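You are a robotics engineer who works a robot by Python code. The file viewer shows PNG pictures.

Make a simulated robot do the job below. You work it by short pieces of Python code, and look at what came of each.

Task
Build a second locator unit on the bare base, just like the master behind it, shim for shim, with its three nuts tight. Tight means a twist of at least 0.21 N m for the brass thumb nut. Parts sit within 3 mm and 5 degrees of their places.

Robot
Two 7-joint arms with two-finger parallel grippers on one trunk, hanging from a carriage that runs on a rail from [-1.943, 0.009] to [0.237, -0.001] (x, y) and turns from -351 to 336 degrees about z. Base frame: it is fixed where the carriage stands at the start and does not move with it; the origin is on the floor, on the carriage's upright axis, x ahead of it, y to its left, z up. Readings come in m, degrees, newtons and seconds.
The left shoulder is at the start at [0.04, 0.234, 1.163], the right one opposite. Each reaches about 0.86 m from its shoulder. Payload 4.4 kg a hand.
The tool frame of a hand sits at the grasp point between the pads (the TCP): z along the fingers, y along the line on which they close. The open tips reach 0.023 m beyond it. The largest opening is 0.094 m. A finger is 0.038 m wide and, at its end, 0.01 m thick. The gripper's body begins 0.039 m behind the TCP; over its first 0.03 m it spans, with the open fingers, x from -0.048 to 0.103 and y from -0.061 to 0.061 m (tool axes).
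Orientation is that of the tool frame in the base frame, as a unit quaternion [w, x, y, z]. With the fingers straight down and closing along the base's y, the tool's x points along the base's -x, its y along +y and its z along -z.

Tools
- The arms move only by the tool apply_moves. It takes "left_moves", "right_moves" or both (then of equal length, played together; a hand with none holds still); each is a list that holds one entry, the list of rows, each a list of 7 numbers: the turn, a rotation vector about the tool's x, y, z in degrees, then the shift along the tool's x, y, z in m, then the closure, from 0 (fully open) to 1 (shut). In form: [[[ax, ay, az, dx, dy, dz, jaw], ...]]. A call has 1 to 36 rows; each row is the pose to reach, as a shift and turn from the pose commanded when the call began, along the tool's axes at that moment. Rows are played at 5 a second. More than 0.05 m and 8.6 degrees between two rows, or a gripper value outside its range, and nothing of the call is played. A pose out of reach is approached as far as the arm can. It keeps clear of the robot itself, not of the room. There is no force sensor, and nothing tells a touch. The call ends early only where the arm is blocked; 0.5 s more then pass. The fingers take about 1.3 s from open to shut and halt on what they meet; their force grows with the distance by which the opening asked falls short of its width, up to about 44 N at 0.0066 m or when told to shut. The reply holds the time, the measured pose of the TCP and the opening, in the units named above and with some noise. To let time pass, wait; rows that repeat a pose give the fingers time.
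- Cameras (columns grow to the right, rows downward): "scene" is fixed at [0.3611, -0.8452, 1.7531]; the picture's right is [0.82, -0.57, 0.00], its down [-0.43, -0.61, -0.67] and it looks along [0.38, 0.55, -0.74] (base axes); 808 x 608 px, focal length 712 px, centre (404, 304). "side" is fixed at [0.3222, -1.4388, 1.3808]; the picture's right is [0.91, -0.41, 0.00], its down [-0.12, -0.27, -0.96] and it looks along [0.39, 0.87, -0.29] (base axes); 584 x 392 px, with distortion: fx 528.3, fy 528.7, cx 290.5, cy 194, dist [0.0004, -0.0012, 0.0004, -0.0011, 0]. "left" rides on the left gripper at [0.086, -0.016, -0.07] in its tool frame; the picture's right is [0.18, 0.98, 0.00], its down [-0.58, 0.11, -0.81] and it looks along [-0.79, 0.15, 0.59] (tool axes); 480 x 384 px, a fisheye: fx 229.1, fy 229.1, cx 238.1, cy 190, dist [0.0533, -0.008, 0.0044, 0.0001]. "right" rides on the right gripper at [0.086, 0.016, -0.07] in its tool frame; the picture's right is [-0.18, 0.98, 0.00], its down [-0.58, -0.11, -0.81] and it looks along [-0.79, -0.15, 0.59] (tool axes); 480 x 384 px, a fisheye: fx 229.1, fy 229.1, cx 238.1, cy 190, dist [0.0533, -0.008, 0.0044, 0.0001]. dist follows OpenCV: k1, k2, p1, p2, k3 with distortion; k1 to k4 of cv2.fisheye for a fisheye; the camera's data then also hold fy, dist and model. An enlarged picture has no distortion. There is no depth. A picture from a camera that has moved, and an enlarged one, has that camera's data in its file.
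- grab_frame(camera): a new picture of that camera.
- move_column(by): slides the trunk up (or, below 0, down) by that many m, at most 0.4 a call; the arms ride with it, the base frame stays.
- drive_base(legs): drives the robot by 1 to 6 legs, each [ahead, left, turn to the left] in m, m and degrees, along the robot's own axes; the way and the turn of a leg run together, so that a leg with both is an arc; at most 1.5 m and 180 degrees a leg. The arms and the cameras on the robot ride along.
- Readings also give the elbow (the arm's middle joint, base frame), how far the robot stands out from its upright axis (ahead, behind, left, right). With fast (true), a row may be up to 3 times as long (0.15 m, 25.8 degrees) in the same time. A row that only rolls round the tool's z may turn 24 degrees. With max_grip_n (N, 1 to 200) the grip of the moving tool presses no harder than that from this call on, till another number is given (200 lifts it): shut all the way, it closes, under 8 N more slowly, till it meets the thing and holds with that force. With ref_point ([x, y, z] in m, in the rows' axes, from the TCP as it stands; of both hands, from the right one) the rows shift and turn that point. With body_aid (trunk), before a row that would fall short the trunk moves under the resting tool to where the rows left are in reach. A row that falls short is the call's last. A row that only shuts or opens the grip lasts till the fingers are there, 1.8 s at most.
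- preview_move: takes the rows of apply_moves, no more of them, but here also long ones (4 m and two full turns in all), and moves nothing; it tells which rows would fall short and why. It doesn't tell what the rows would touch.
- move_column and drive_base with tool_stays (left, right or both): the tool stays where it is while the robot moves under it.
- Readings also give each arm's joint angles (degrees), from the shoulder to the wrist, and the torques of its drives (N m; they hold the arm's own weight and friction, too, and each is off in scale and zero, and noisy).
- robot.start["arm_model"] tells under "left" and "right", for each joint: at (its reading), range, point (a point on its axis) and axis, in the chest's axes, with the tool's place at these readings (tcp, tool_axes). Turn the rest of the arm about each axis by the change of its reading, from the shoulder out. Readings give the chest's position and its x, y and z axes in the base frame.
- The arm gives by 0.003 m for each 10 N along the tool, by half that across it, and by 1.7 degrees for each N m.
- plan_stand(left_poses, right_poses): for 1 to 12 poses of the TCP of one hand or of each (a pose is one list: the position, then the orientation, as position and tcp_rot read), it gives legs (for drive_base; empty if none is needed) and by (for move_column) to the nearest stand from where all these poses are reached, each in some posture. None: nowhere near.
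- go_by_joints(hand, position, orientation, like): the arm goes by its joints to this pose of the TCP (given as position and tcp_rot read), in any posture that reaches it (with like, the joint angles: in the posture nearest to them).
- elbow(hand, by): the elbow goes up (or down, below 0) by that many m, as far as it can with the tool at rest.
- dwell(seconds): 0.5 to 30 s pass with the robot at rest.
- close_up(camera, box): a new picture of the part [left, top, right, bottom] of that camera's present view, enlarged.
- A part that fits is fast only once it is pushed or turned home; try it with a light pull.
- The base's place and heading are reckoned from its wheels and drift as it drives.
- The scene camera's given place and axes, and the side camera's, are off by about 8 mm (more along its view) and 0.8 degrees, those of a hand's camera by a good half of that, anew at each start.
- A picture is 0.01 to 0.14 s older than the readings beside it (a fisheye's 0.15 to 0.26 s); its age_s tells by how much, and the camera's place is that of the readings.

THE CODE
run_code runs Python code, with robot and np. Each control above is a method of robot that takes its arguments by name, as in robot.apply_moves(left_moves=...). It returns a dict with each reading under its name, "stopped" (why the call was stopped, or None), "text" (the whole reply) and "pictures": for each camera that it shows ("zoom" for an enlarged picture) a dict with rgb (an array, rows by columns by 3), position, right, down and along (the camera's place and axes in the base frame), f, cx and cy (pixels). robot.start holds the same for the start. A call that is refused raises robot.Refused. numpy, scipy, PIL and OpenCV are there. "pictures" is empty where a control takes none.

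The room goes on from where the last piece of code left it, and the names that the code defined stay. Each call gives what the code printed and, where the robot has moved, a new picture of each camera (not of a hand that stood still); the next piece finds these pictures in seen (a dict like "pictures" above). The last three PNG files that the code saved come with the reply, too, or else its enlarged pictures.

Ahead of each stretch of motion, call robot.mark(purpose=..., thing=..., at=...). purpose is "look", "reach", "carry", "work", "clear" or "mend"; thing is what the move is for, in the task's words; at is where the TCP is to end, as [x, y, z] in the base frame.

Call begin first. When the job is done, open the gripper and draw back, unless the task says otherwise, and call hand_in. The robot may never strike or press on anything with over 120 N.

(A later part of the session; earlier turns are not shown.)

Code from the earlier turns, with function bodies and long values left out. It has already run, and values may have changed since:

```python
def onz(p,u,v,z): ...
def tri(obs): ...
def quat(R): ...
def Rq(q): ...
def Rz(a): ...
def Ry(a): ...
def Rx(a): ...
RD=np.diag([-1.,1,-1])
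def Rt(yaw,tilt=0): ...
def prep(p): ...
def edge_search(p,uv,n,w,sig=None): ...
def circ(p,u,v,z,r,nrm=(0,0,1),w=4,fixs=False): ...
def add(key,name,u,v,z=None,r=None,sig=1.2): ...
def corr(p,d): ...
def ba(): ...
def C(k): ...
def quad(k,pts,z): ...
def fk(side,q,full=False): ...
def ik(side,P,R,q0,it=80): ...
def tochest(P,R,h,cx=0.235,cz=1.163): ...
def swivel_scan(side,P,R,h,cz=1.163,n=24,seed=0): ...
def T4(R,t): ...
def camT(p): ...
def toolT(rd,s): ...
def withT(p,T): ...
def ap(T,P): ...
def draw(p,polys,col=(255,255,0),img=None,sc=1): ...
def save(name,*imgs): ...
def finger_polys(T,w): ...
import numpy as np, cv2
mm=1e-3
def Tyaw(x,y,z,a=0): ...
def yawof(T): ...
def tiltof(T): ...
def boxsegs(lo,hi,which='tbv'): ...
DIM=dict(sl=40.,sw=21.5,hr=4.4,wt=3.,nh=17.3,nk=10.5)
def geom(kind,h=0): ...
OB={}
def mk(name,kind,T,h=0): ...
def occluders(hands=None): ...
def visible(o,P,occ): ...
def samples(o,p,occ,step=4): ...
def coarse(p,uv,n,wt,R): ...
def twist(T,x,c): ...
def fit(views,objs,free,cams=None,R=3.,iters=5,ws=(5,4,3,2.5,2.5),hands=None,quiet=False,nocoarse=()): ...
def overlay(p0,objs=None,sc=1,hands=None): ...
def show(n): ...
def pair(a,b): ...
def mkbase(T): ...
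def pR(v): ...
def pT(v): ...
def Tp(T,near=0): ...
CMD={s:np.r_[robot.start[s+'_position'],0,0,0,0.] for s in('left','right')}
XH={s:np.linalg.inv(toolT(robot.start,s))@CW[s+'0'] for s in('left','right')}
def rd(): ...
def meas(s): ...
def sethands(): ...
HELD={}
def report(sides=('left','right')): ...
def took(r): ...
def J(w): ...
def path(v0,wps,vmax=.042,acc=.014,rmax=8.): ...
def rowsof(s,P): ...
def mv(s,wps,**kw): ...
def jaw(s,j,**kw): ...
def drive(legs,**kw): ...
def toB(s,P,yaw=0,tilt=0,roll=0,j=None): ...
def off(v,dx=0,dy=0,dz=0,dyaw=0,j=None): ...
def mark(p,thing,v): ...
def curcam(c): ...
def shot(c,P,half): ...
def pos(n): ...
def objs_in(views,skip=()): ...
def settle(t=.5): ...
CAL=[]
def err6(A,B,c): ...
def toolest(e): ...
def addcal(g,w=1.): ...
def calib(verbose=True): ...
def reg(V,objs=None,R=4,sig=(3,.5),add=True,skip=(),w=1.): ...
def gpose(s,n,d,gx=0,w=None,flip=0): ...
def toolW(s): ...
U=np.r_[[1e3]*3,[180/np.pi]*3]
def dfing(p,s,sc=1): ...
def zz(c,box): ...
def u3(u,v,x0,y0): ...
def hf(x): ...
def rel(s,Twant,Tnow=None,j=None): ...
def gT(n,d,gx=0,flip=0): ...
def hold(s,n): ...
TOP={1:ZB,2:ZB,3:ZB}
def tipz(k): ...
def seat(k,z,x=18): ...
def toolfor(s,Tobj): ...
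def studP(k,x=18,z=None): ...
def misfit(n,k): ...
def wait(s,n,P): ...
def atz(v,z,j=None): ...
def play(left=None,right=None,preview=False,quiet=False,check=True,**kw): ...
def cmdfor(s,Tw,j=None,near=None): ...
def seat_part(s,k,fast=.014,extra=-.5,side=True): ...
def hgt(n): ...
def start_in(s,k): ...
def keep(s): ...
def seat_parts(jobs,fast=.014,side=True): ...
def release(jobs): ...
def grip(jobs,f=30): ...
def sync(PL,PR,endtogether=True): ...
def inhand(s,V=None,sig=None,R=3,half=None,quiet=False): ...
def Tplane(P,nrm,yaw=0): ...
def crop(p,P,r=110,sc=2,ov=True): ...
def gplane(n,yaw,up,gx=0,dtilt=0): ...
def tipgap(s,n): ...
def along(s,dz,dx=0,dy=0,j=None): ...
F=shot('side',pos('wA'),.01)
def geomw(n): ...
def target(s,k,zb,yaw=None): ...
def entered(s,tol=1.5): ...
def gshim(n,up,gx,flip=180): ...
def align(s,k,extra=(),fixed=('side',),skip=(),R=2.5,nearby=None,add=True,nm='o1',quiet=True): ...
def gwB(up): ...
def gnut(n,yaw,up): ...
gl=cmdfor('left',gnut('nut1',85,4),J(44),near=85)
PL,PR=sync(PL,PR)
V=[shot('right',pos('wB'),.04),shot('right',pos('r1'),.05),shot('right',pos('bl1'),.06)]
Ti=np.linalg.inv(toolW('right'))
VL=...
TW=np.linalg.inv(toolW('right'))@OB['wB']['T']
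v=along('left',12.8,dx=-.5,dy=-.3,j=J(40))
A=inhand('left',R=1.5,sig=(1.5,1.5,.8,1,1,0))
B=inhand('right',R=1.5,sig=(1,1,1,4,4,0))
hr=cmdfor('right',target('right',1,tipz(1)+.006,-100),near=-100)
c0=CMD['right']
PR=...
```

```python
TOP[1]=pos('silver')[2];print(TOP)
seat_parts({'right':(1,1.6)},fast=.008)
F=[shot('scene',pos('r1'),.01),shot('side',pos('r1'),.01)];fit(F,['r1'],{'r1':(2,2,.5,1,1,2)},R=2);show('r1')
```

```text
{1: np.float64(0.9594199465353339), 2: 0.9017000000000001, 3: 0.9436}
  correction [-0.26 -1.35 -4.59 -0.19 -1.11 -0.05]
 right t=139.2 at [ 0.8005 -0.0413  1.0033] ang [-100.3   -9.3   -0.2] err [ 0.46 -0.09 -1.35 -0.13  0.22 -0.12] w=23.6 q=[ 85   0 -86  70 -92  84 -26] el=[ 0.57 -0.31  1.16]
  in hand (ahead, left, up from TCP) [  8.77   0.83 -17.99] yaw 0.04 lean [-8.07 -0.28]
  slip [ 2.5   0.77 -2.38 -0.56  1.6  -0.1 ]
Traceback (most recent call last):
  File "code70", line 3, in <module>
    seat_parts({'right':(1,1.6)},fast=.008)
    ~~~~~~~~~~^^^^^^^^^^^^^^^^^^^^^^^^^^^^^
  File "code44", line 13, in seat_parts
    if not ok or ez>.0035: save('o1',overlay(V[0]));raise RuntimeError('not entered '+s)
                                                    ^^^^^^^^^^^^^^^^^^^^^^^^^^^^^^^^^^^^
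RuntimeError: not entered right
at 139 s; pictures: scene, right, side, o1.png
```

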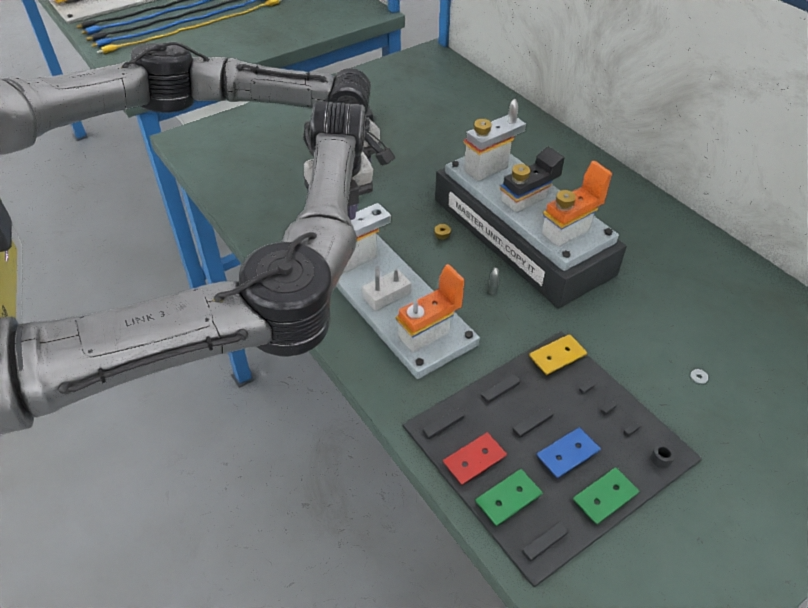

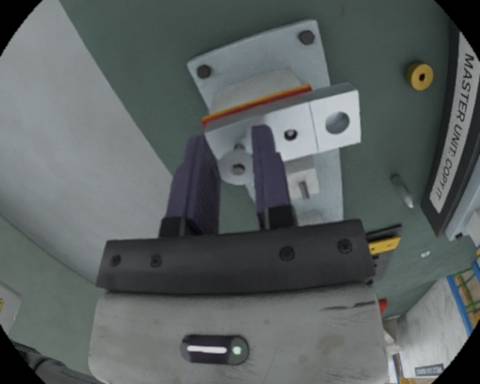

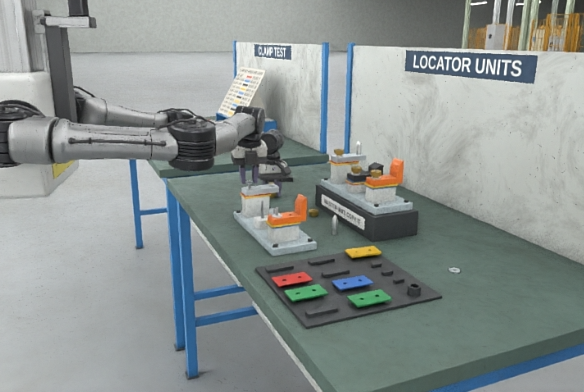

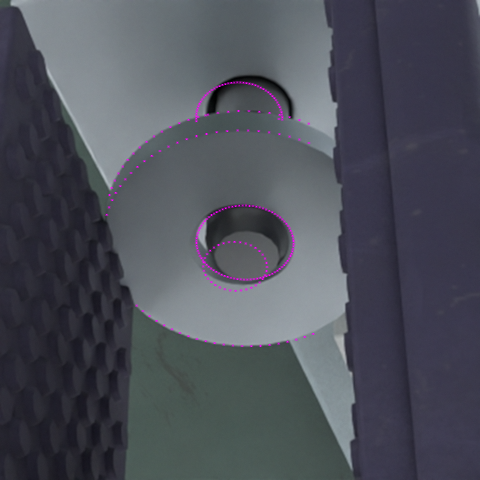

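```python
fin=off(CMD['right'],dz=7-(tipz(1)-TOP[1])*1000+2.0);mark('carry','washer',fin)
mv('right',[(fin,0,.006)])
F=[shot('scene',pos('r1'),.01),shot('side',pos('r1'),.01)];fit(F,['r1'],{'r1':(2,2,.5,1,1,2)},R=2);show('r1')
save('o1',shot('side',studP(1,0,90),.01)['rgb'],overlay(F[0]))
```

```text
right t=140.1 at [ 0.7996 -0.0402  0.9898] ang [-100.3   -9.3   -0.2] err [-0.44  1.01 -0.42 -0.13  0.22 -0.12] w=23.6 q=[ 84   0 -86  70 -93  83 -27] el=[ 0.57 -0.31  1.15]
  scene/r1 n354 65%; side/r1 n221 89%
   r1 d [-0.12 -0.06  0.1  -0.01 -0.09 -0.  ] sd [0.05 0.04 0.07 0.13 0.1  0.09]
  r1 at [ 748.06 -476.45  872.25] yaw -0.29 lean [-0.09  0.01]
at 140 s; pictures: scene, right, side, o1.png
```

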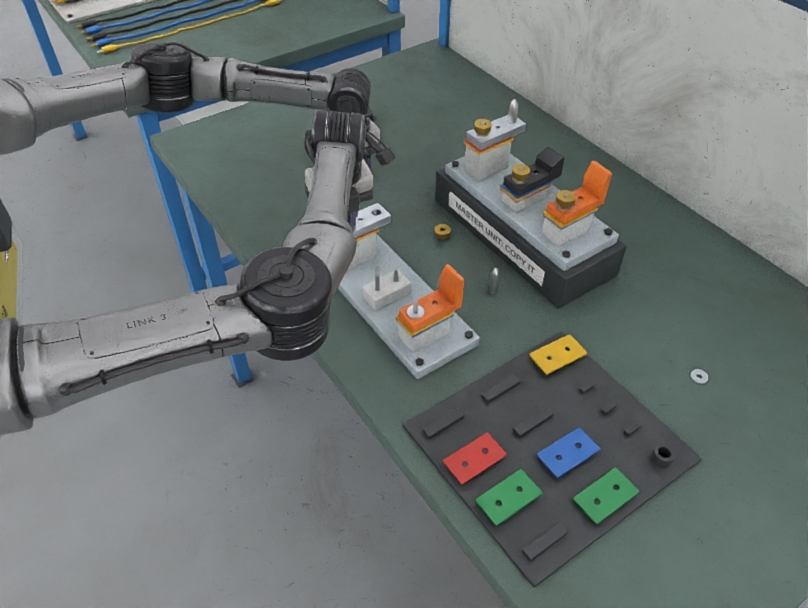

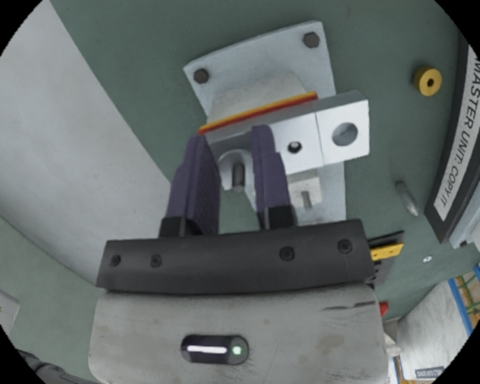

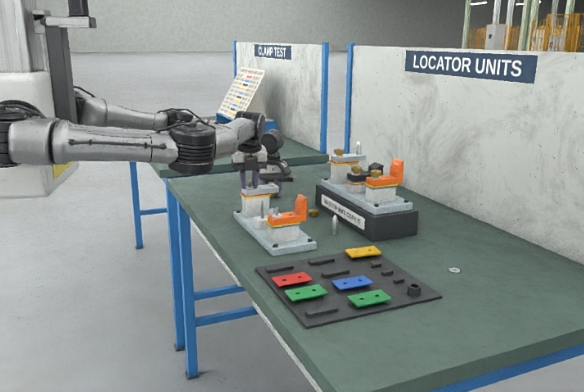

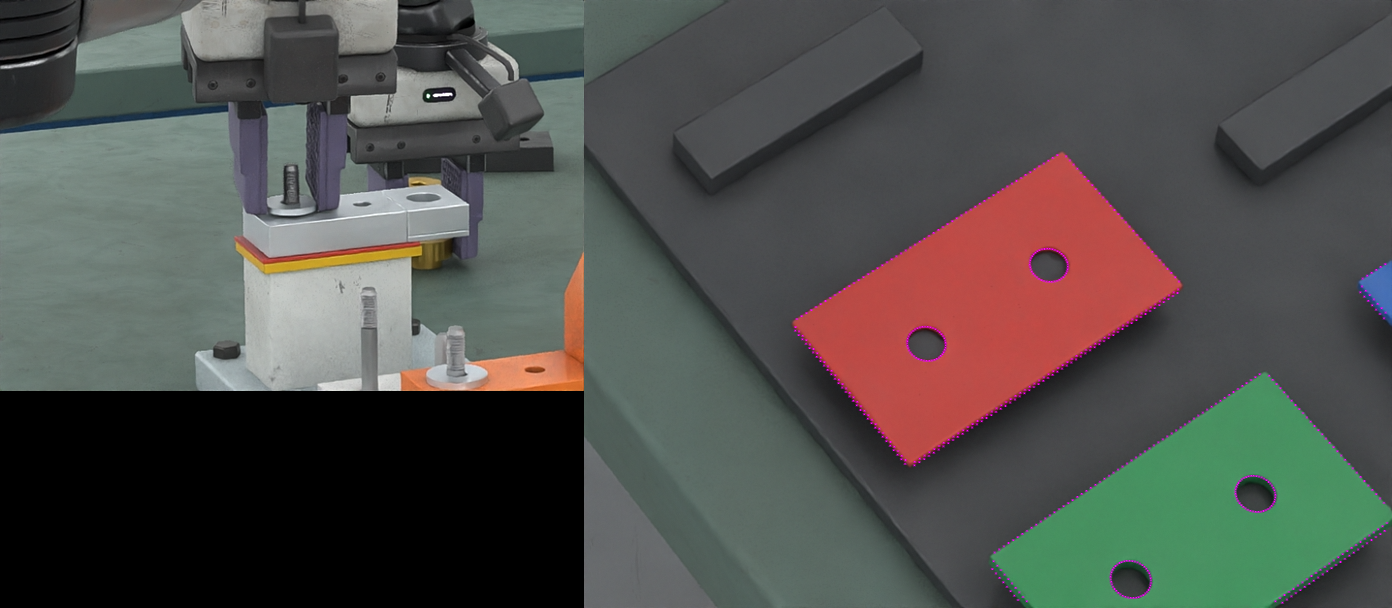

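```python
release({'right':(38,1)})
gr=cmdfor('right',gT('r1',4.0,flip=180),J(54),near=-180);c0=CMD['right']
PR=path(c0,[(atz(c0,1.04),.022),(np.r_[.76,-.40,1.04,-165,0,0,J(52)],.08),(off(gr,dz=50),.03),(off(gr,dz=12),0,.02),(gr,0,.006)])
mark('reach','red shim',gr);play(right=PR);grip({'right':'r1'},f=25)
```

```text
right t=145.2 at [ 0.7472 -0.4763  0.8954] ang [-180.3    0.1   -0.1] err [ 2.07 -0.59  0.17 -0.1   0.09 -0.23] w=53.4 q=[ 76  42 -88  73 -98  80  16] el=[ 0.43 -0.54  1.12]
 right t=146.4 at [ 0.7473 -0.4762  0.8954] ang [-180.3    0.1   -0.1] err [ 2.17 -0.49  0.17 -0.1   0.09 -0.23] w=43.3 q=[ 76  42 -88  73 -98  80  16] el=[ 0.43 -0.54  1.12]
  right/r1 n223 99%
   r1 d [ 1.18 -0.52  0.05  0.05  0.05 -0.08] sd [0.15 0.05 0.17 0.29 0.13 0.09]
  in hand (ahead, left, up from TCP) [  0.93   0.11 -19.12] yaw -179.98 lean [ 0.13 -0.2 ]
at 146 s; pictures: scene, right, side, o1.png
```

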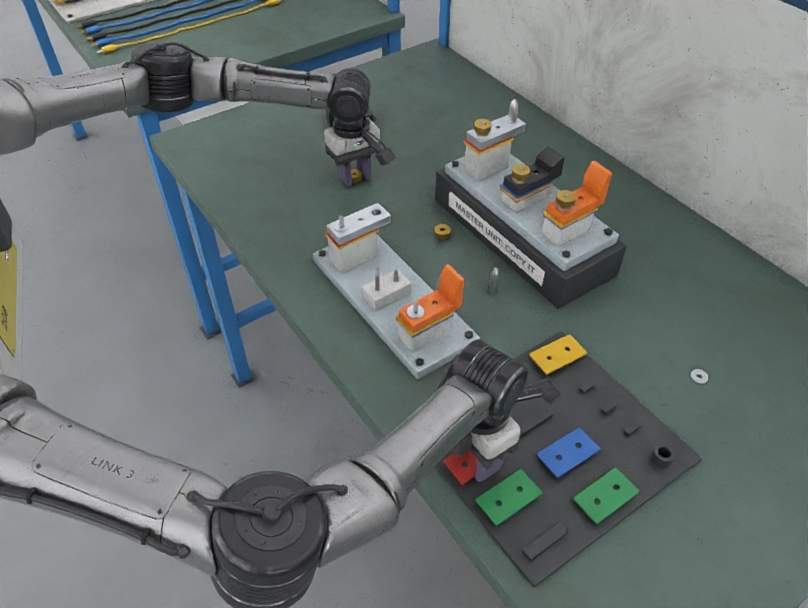

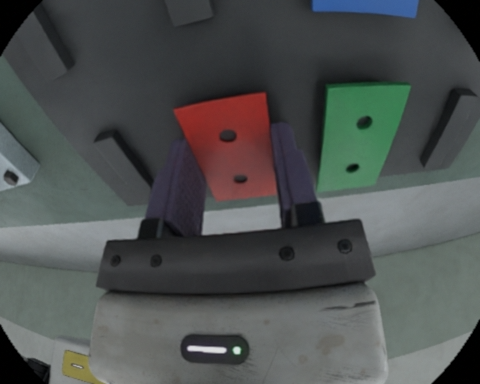

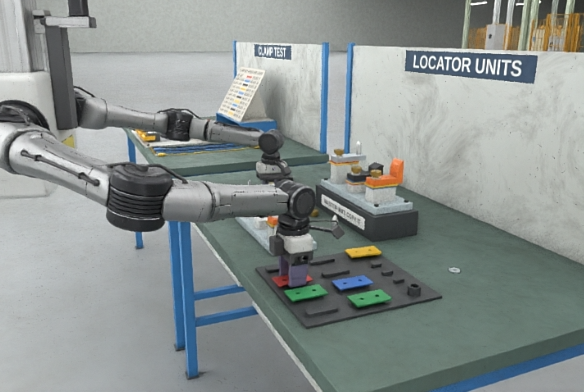

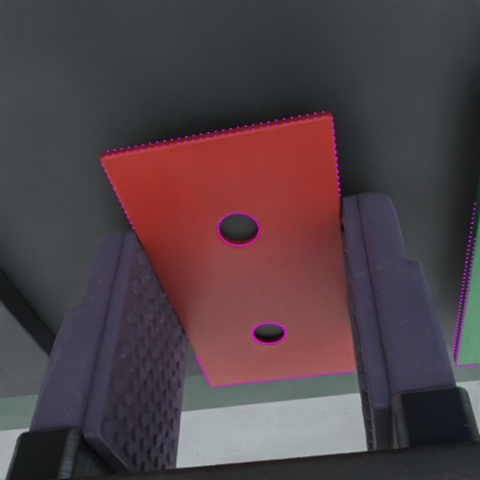

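```python
hr=cmdfor('right',target('right',2,tipz(2)+.005),near=-180)
c0=CMD['right'];PR=path(c0,[(atz(c0,1.035),.08),(atz(hr,1.035),.03),(hr,0,.012)])
mark('carry','red shim onto the middle studs',hr);play(right=PR);settle()
_=align('right',2);calib()
```

```text
right t=150.2 at [ 0.8179 -0.1523  0.9802] ang [-180.3    0.1   -0.1] err [ 0.32  0.68  0.1  -0.06  0.09 -0.23] w=43.0 q=[ 85   8 -88  68 -95  89  45] el=[ 0.57 -0.36  1.15]
  in hand (ahead, left, up from TCP) [  0.5    0.13 -19.27] yaw -179.81 lean [-0.3 -0.4]
  hole - stud tip [0.5  0.57 4.98] [ 0.5   0.62 30.64] yaw 0.09 lean [0.38 0.38]
  hole - stud tip [0.39 0.43 4.82] [ 0.39  0.45 30.54] yaw 0.03 lean [ 0.28 -0.01]
  r1 from the tips (ahead,left,up) [0.66 0.13 3.56] lean [-0.27 -0.02]
  camera against reading [-0.4  -0.1  -0.04 -0.19 -0.03 -0.08]
 XH {'left': array([ 89.02, -17.39, -74.66]), 'right': array([ 92.29,  19.39, -72.59])} G [ 3.09 -0.81 -3.3   0.1  -0.03 -0.04]
  res right@73 [ 0.14 -0.01 -0.89  0.14 -0.24  0.07]
  res right@77 [-0.48  1.32 -0.2  -0.18  0.11 -0.04]
  res right@84 [-0.34 -0.12 -0.02 -0.17 -0.04 -0.07]
at 151 s; pictures: scene, right, side, o1.png
```

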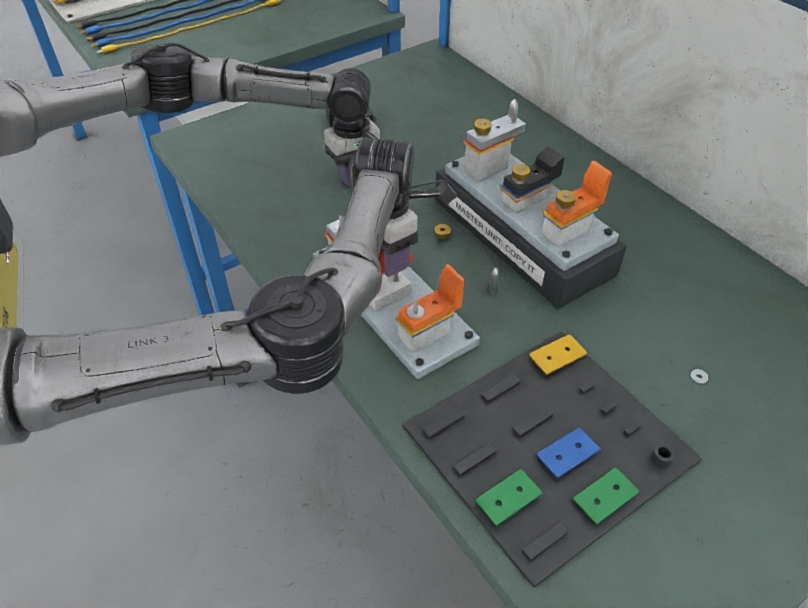

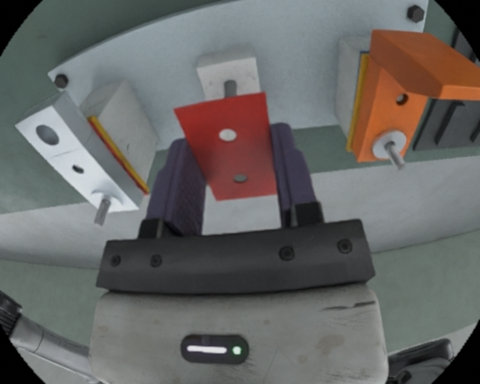

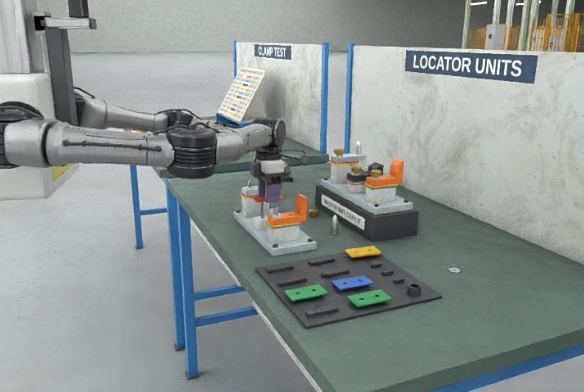

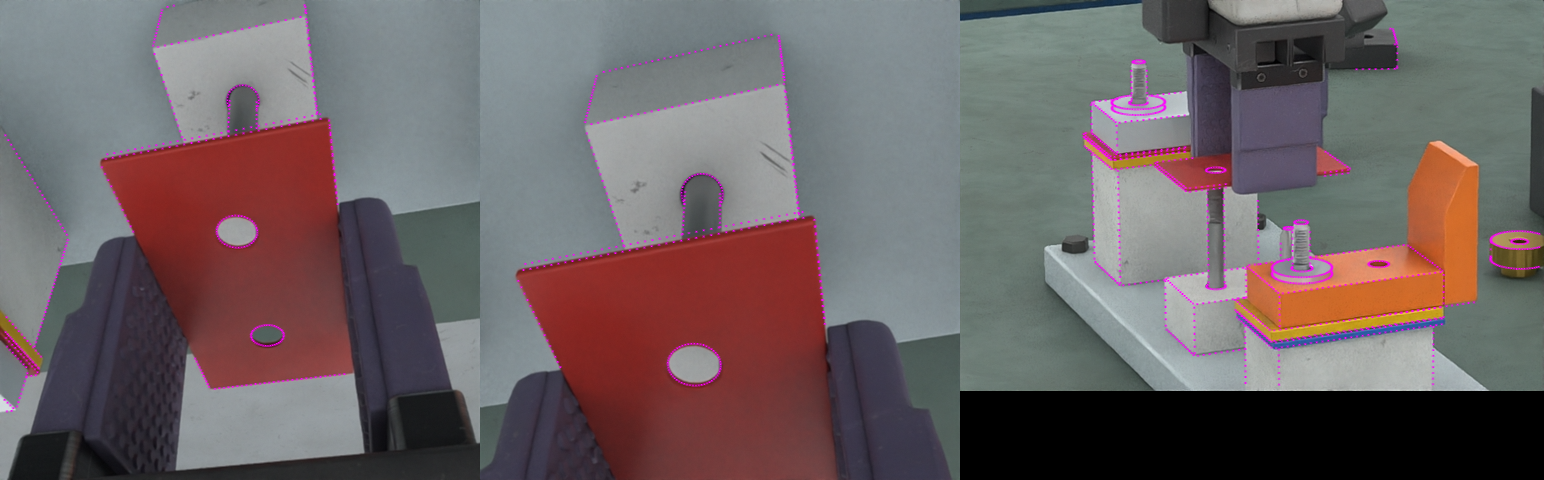

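```python
HELD['right']=('r1',T4(RD,[0,0,0])@Tyaw(.0009,.0001,-.0192,180))
def entered(s,tol=1.5):
    n=HELD[s][0];T0=HELD[s][1].copy();small=OB[n]['kind'] in('washer','nut','pin')
    V=inhand(s,quiet=True,R=1.5);e=err6(HELD[s][1],T0,T0[:3,3])*U
    d=T0[:3,3]-XH[s][:3,3];d/=np.linalg.norm(d);ep=e[:3]-d*(e[:3]@d);print('  slip across the view',ep.round(2),'turn',e[3:].round(1))
    ok=np.abs(ep).max()<tol and np.abs(e[3:]).max()<(6 if small else 2.5)
    if ok: HELD[s]=(n,T0);OB[n]['T']=toolW(s)@T0
    return ok,V
seat_parts({'right':(2,.5)},fast=.012)
```

```text
correction [-0.14 -0.43 -5.03  0.1  -0.    0.03]
 right t=151.6 at [ 0.8175 -0.1535  0.9664] ang [-180.3    0.1   -0.1] err [ 0.06 -0.09 -1.67 -0.16  0.09 -0.26] w=43.0 q=[ 84   8 -89  68 -96  88  45] el=[ 0.56 -0.36  1.14]
  in hand (ahead, left, up from TCP) [  1.08   0.02 -19.57] yaw -179.99 lean [ 0.02 -0.24]
  slip across the view [ 0.1  -0.02  0.1 ] turn [-0.2  0.  -0. ]
 right t=152.9 at [ 0.8174 -0.1518  0.9261] ang [-180.3    0.1   -0.1] err [-0.04  1.61 -0.11 -0.16  0.09 -0.26] w=43.0 q=[ 81   8 -90  66 -98  85  44] el=[ 0.56 -0.35  1.12]
  in hand (ahead, left, up from TCP) [  1.06  -0.07 -19.49] yaw 179.84 lean [ 0.07 -0.36]
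  slip across the view [ 0.08 -0.12  0.05] turn [-0.4  0.1  0.2]
  r1 at [ 819.55 -152.69  903.61] yaw -0.38 lean [ 0.09 -0.21]
at 153 s; pictures: scene, right, side, o1.png
```

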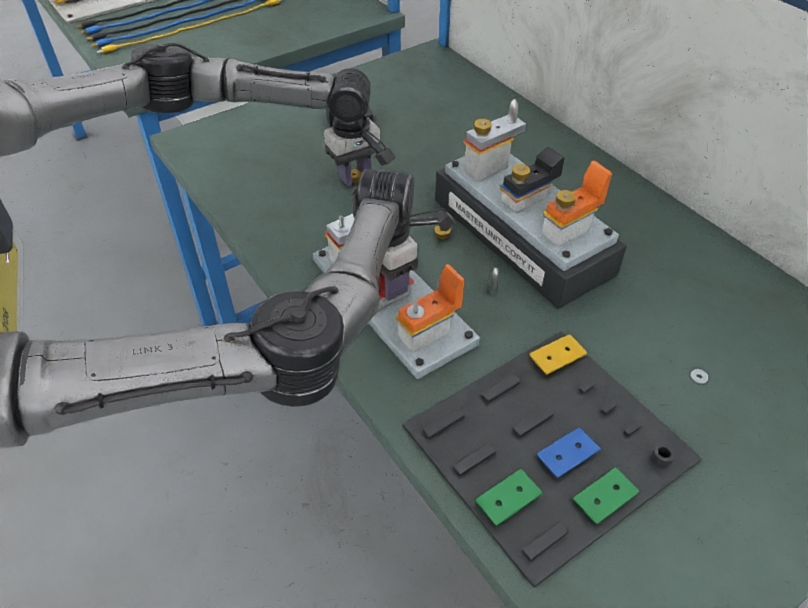

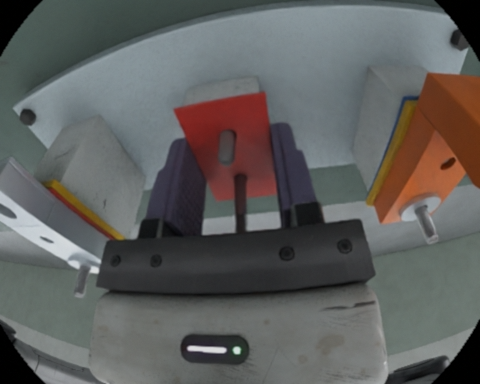

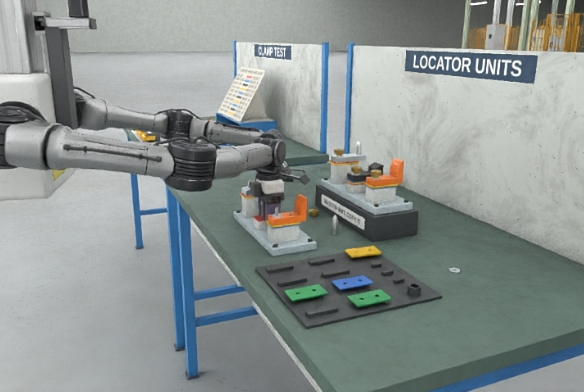

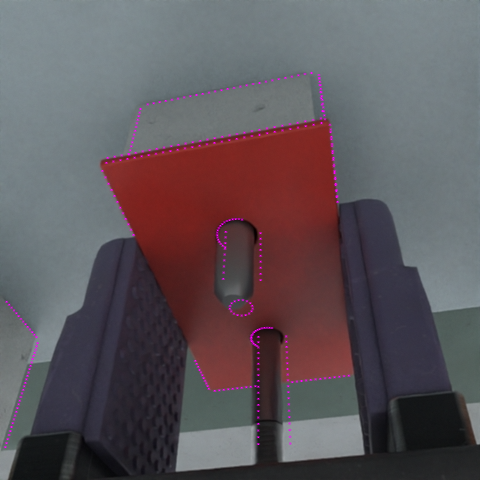

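```python
release({'right':(54,2)})
c0=CMD['right'];sb=np.r_[.78,-.53,1.07,-180,0,0,c0[6]]
PR=path(c0,[(atz(c0,1.05),.035),(sb,)])
hl=cmdfor('left',target('left',1,tipz(1)+.004,88),near=88);print(hl)
c0=CMD['left'];PL=wait('left',3,path(c0,[(atz(c0,1.05),.09),(atz(hl,1.05),.02),(hl,0,.008)]))
mark('carry','thumb nut onto the far stud',hl);play(left=PL,right=PR);settle()
_=align('left',1,nearby=(),fixed=('side','scene'),extra=[(ap(OB['silver']['T'],[.04,0,0]),.04)]) if False else align('left',1,nearby=(1,),fixed=('side','scene'),extra=[(ap(OB['silver']['T'],[.04,0,0]),.04),(pos('nut2'),.04)])
save('o2',overlay(_[2][1]))
```

```text
[ 0.7995 -0.0465  1.019  88.0379 -0.1008  0.025   1.    ]
 left t=157.5 at [ 0.7999 -0.0453  1.0182] ang [88.1  0.1 -0.1] err [ 0.4   1.2  -0.8   0.02  0.18 -0.1 ] w=28.8 q=[  80   27  -76   92   81 -100  166] el=[0.7  0.26 1.13]
 right t=157.5 at [ 0.7806 -0.5283  1.0704] ang [-180.3    0.1   -0.1] err [ 0.6   1.7   0.4  -0.34  0.11 -0.11] w=54.2 q=[ 91  38 -84  58 -92  96   4] el=[ 0.45 -0.52  1.2 ]
  in hand (ahead, left, up from TCP) [ -1.43   0.16 -11.23] yaw 0.00 lean [0.74 0.15]
  hole - stud tip [0.25 0.58 3.69] yaw 88.30 lean [-0.25  0.54]
  hole - stud tip [-0.04  1.77  2.59] yaw 88.30 lean [-0.09 -0.02]
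  nut1 from the tips (ahead,left,up) [-0.6   0.33 10.84] lean [ 0.21 -0.16]
  camera against reading [ 0.4   0.3  -0.   -0.01 -0.11 -0.06]
at 158 s; pictures: scene, right, left, side, o1.png, o2.png
```

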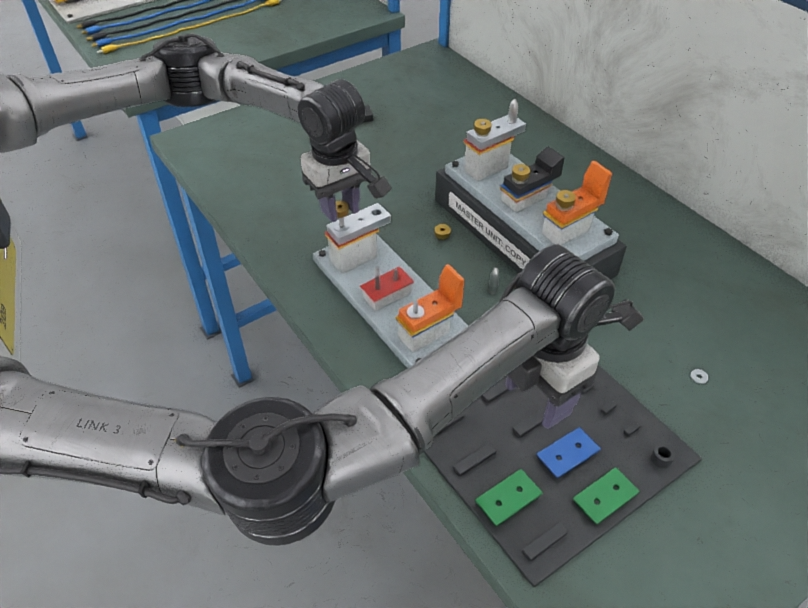

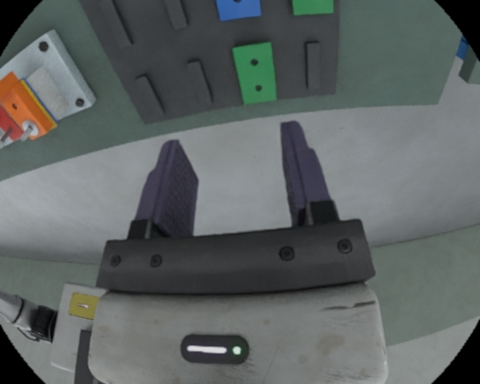

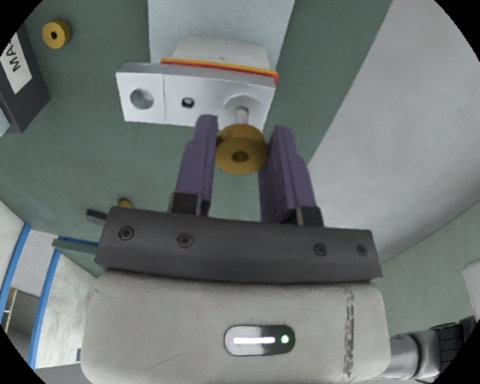

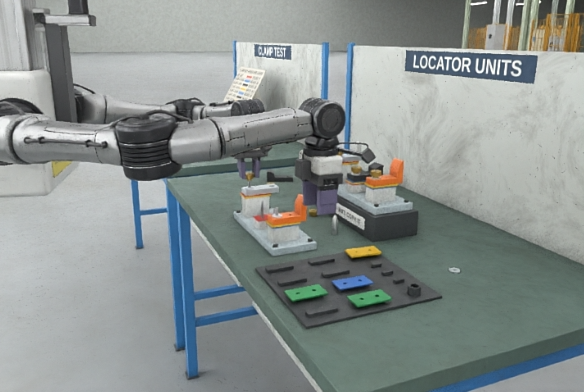

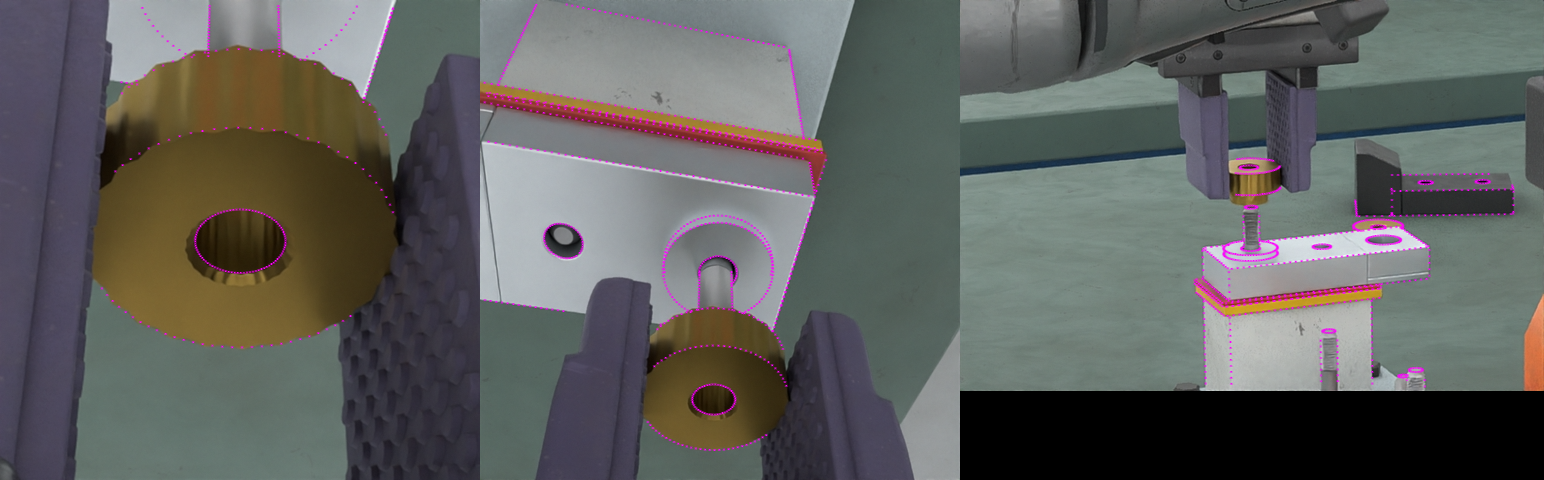

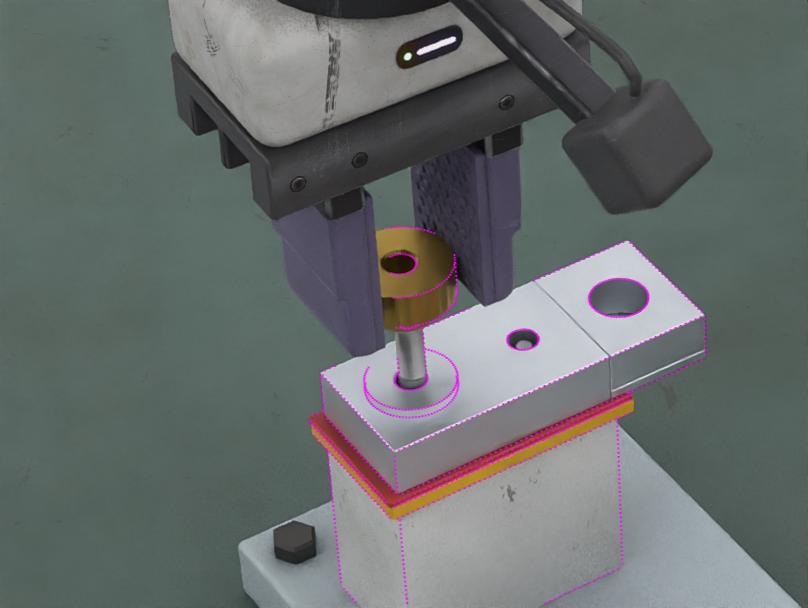

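```python
for n in('nut1','nut2','nut3'):
    OB[n]['circ']=[((0,0,0),14.93),((0,0,-DIM['nk']),14.93),((0,0,-.8),4.3)];OB[n]['cyl']=[((0,0,-DIM['nk']),(0,0,0),14.93)]
v,_=start_in('left',1);v[3:6]=CMD['left'][3:6]+[0,-.1,0]
mark('carry','thumb nut onto the far stud',off(v,dz=-3))
mv('left',[(off(v,dz=1.3),.001,.002),(off(v,dz=-3.5),0,.002)]);settle()
def nutz(s,n,k,cams=('side','scene'),show_=True):
    F=[shot(c,pos(n),.01) for c in cams];Vi=[shot(s,pos(n),.03)]
    fit(F,[n],{n:(.7,.7,3,1,1,0)},R=2.5,quiet=True);T=OB[n]['T'];o=misfit(n,k)[0]
    print('  nut top below stud tip %.2f mm, underside over washer %.2f mm'%(-o[2]-DIM['nh'],(T[2,3]-TOP[k])*1000-DIM['nh']))
    if show_: save('o1',Vi[0]['rgb'],*[crop(p,pos(n),70 if p['cam']=='side' else 120,3 if p['cam']=='side' else 2) for p in F])
    return o
report(['left']);print(rd()['left_joint torques']);nutz('left','nut1',1)
```

```text
correction [ 0.12 -1.72 -2.59  0.07 -0.23  0.24]
 left t=159.1 at [ 0.8008 -0.0486  1.0117] ang [88.1  0.2  0. ] err [ 1.18 -0.38 -1.21  0.02  0.36 -0.02] w=28.8 q=[ 79  27 -76  92  80 -99 166] el=[0.7  0.26 1.13]
 left t=159.6 at [ 0.8008 -0.0486  1.0118] ang [88.1  0.1 -0.1] err [ 1.18 -0.38 -1.11  0.02  0.28 -0.1 ] w=28.8 q=[ 79  27 -76  92  80 -99 166] el=[0.7  0.26 1.13]
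[16.76, 2.14, 9.61, 2.31, -0.16, 0.31, -0.49]
  hole - stud tip [ 0.15 -0.27 -3.54] yaw 88.38 lean [ 0.63 -0.15]
  nut top below stud tip -13.76 mm, underside over washer 16.79 mm
at 160 s; pictures: scene, left, side, o1.png
```

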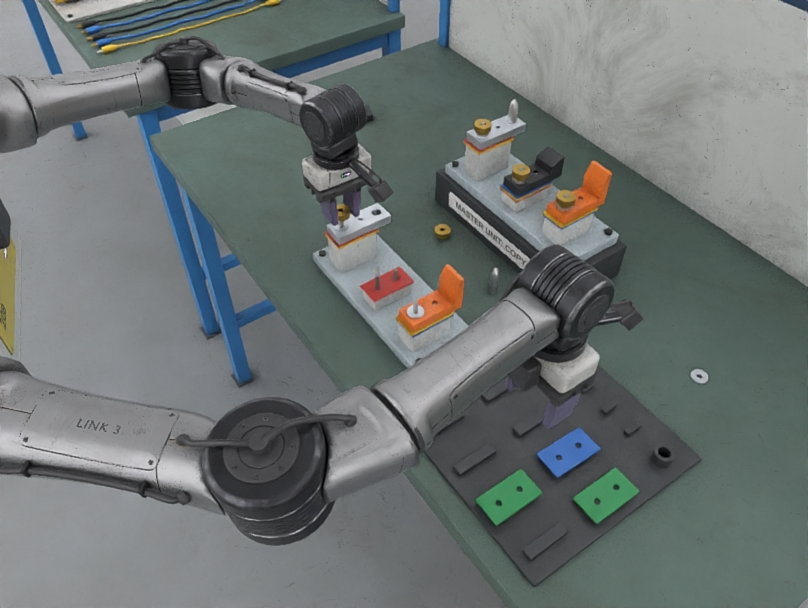

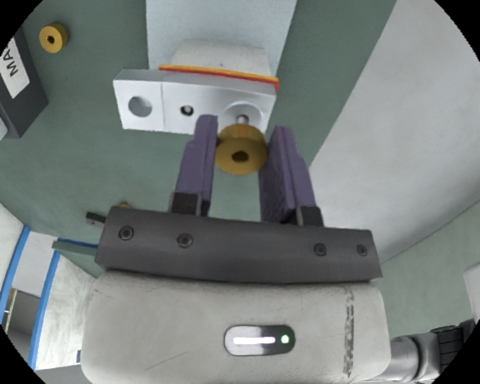

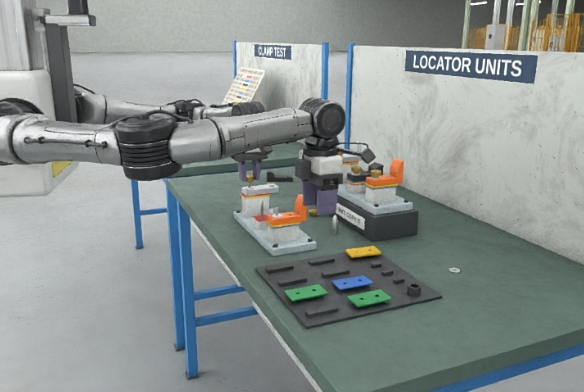

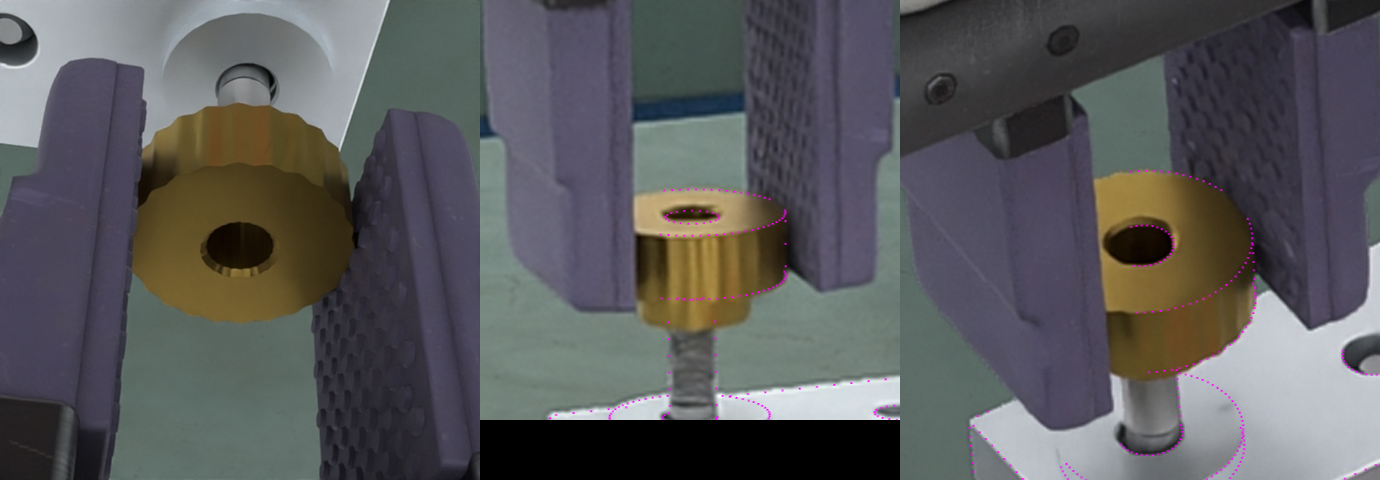

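```python
v=off(CMD['left'],dz=-4);mark('work','thumb nut',v);mv('left',[(v,0,.002)]);settle()
report(['left']);print(rd()['left_joint torques']);nutz('left','nut1',1)
```

```text
left t=160.6 at [ 0.7993 -0.0475  1.0084] ang [88.1  0.1 -0.1] err [-0.32  0.72 -0.51  0.02  0.28 -0.1 ] w=28.8 q=[ 79  27 -76  92  80 -99 166] el=[0.7  0.26 1.13]
 left t=161.1 at [ 0.7993 -0.0474  1.0082] ang [88.1  0.1 -0.1] err [-0.32  0.82 -0.71  0.02  0.28 -0.1 ] w=28.8 q=[ 79  27 -76  92  80 -99 166] el=[0.7  0.26 1.13]
[16.14, 2.02, 9.28, 2.46, -0.09, 0.32, -0.32]
  hole - stud tip [ 0.11 -0.04 -7.16] yaw 88.38 lean [ 0.45 -0.13]
  nut top below stud tip -10.14 mm, underside over washer 13.17 mm
at 161 s; pictures: scene, left, side, o1.png
```

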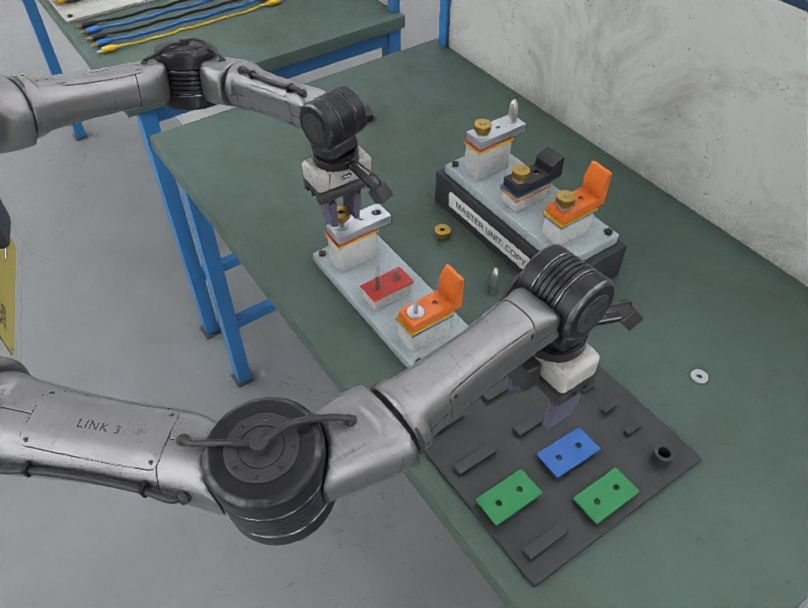

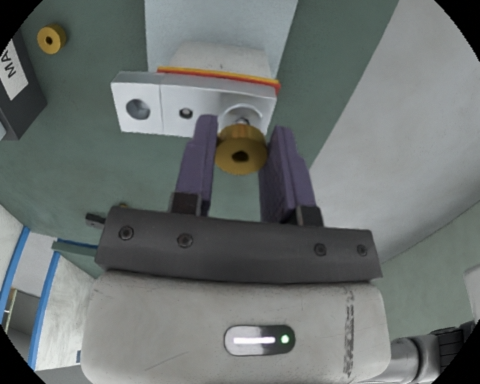

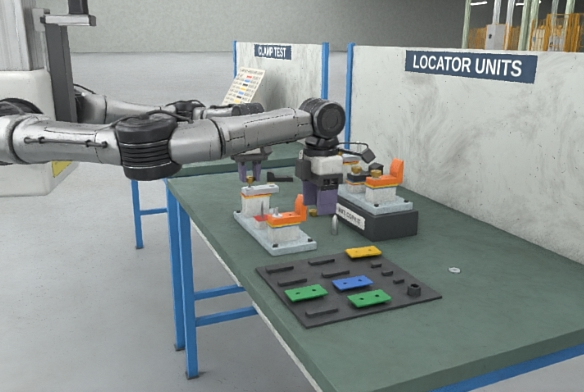

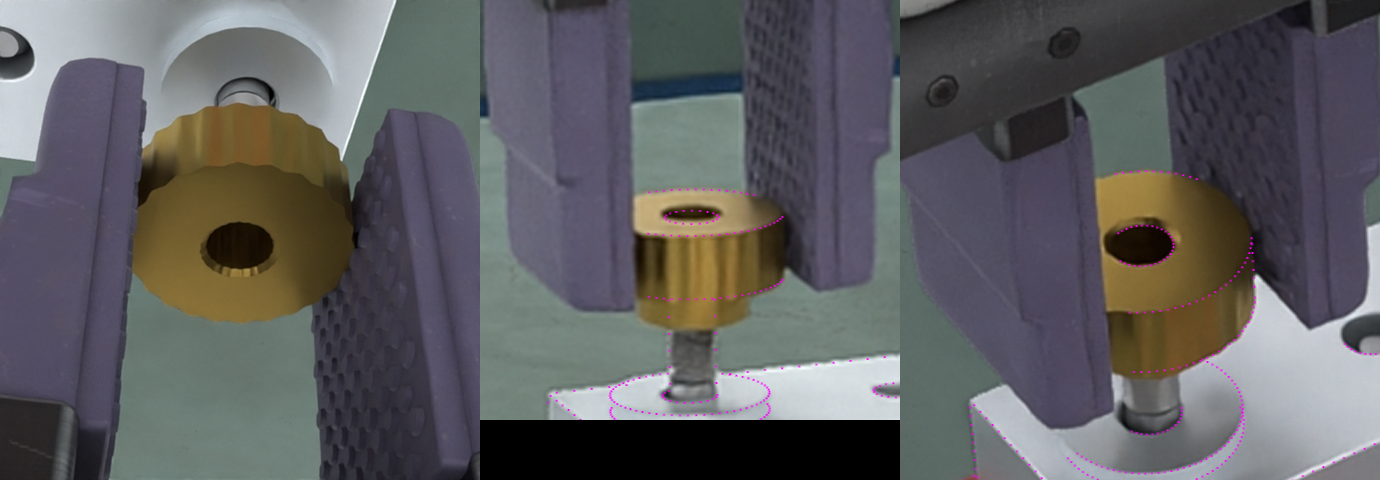

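```python
v=off(CMD['left'],dz=-6);mark('work','thumb nut',v);mv('left',[(v,0,.002)]);settle()
report(['left']);print(rd()['left_joint torques']);nutz('left','nut1',1)
```

```text
left t=162.4 at [ 0.7995 -0.0492  1.0031] ang [88.1 -0.1  0.2] err [-0.12 -0.98  0.19  0.02  0.12  0.22] w=28.8 q=[ 78  27 -76  91  80 -98 166] el=[0.7  0.26 1.13]
 left t=162.9 at [ 0.7994 -0.0492  1.0031] ang [88.1 -0.1  0.2] err [-0.22 -0.98  0.19  0.02  0.12  0.22] w=28.8 q=[ 78  27 -76  91  80 -98 166] el=[0.7  0.26 1.13]
[16.68, 0.88, 8.26, 1.73, -0.19, 0.22, -0.34]
  hole - stud tip [ -0.19  -0.88 -12.8 ] yaw 88.38 lean [0.97 0.06]
  nut top below stud tip -4.50 mm, underside over washer 7.53 mm
at 163 s; pictures: scene, left, side, o1.png
```

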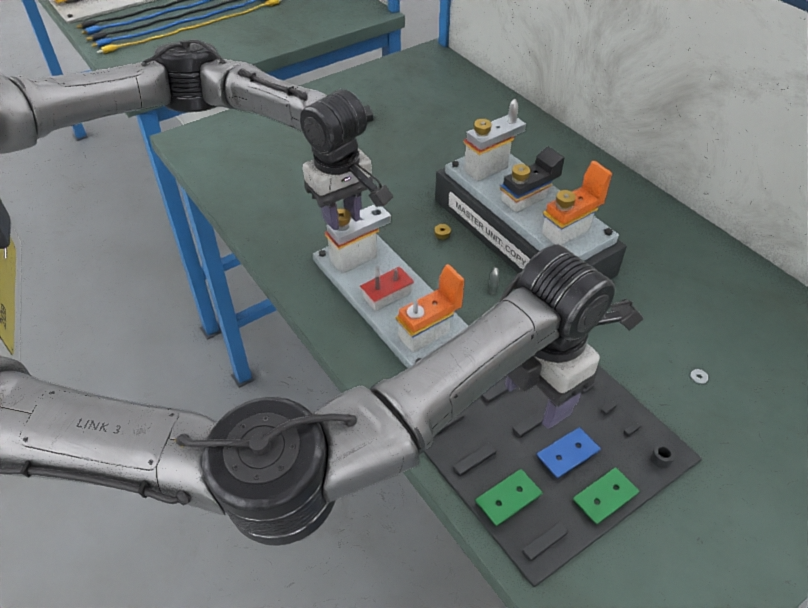

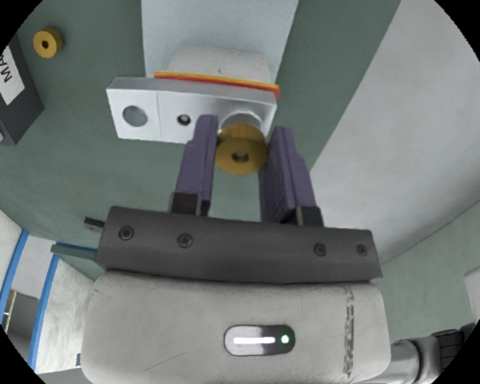

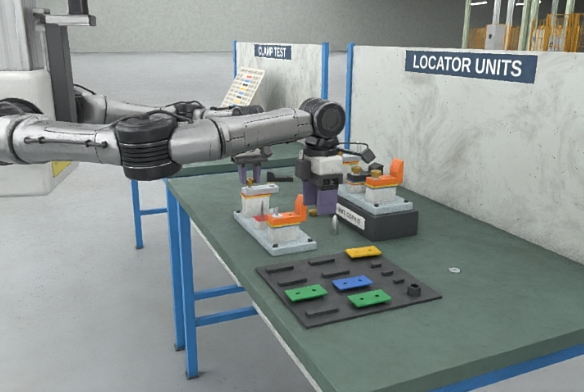

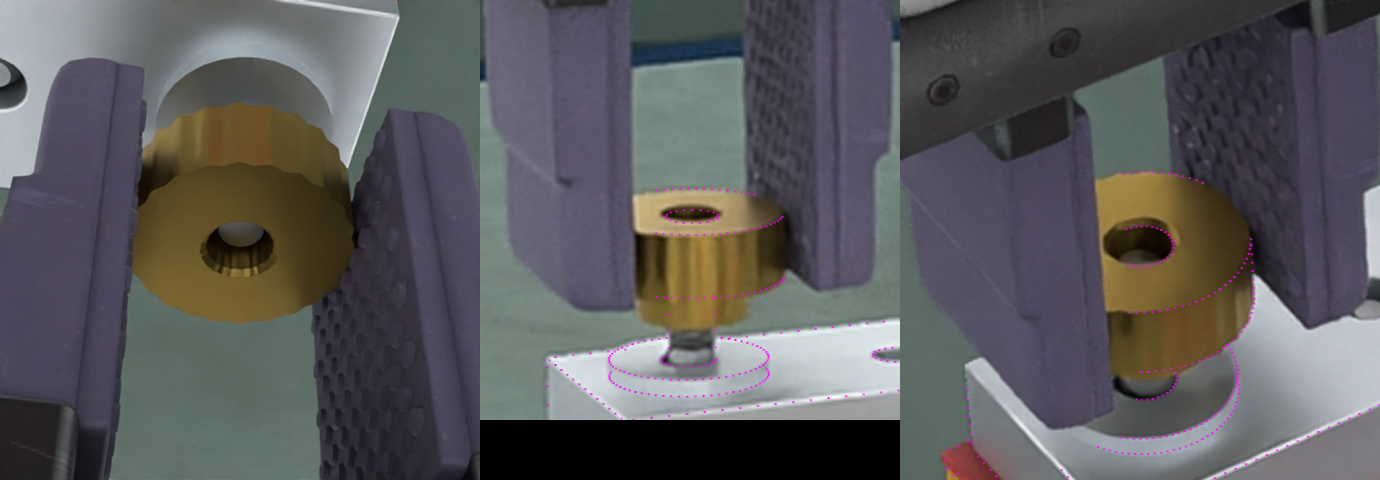

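```python
v=off(CMD['left'],dz=-4,dy=.4);mark('work','thumb nut',v);mv('left',[(v,0,.002)]);settle()
report(['left']);print(rd()['left_joint torques']);nutz('left','nut1',1)
```

```text
left t=163.6 at [ 0.7999 -0.0483  1.0003] ang [88.1 -0.2  0.2] err [ 0.28 -0.48  1.39  0.02 -0.05  0.21] w=28.7 q=[ 78  27 -76  92  80 -98 166] el=[0.7  0.26 1.12]
 left t=164.1 at [ 0.7999 -0.0483  1.0003] ang [88.1 -0.2  0.2] err [ 0.28 -0.48  1.39  0.02 -0.05  0.21] w=28.7 q=[ 78  27 -76  92  80 -98 166] el=[0.7  0.26 1.12]
[15.14, 3.82, 7.23, 1.16, -0.47, 0.25, -0.46]
  hole - stud tip [ -0.27  -0.33 -15.84] yaw 88.38 lean [0.31 0.09]
  nut top below stud tip -1.46 mm, underside over washer 4.50 mm
at 164 s; pictures: scene, side, o1.png
```

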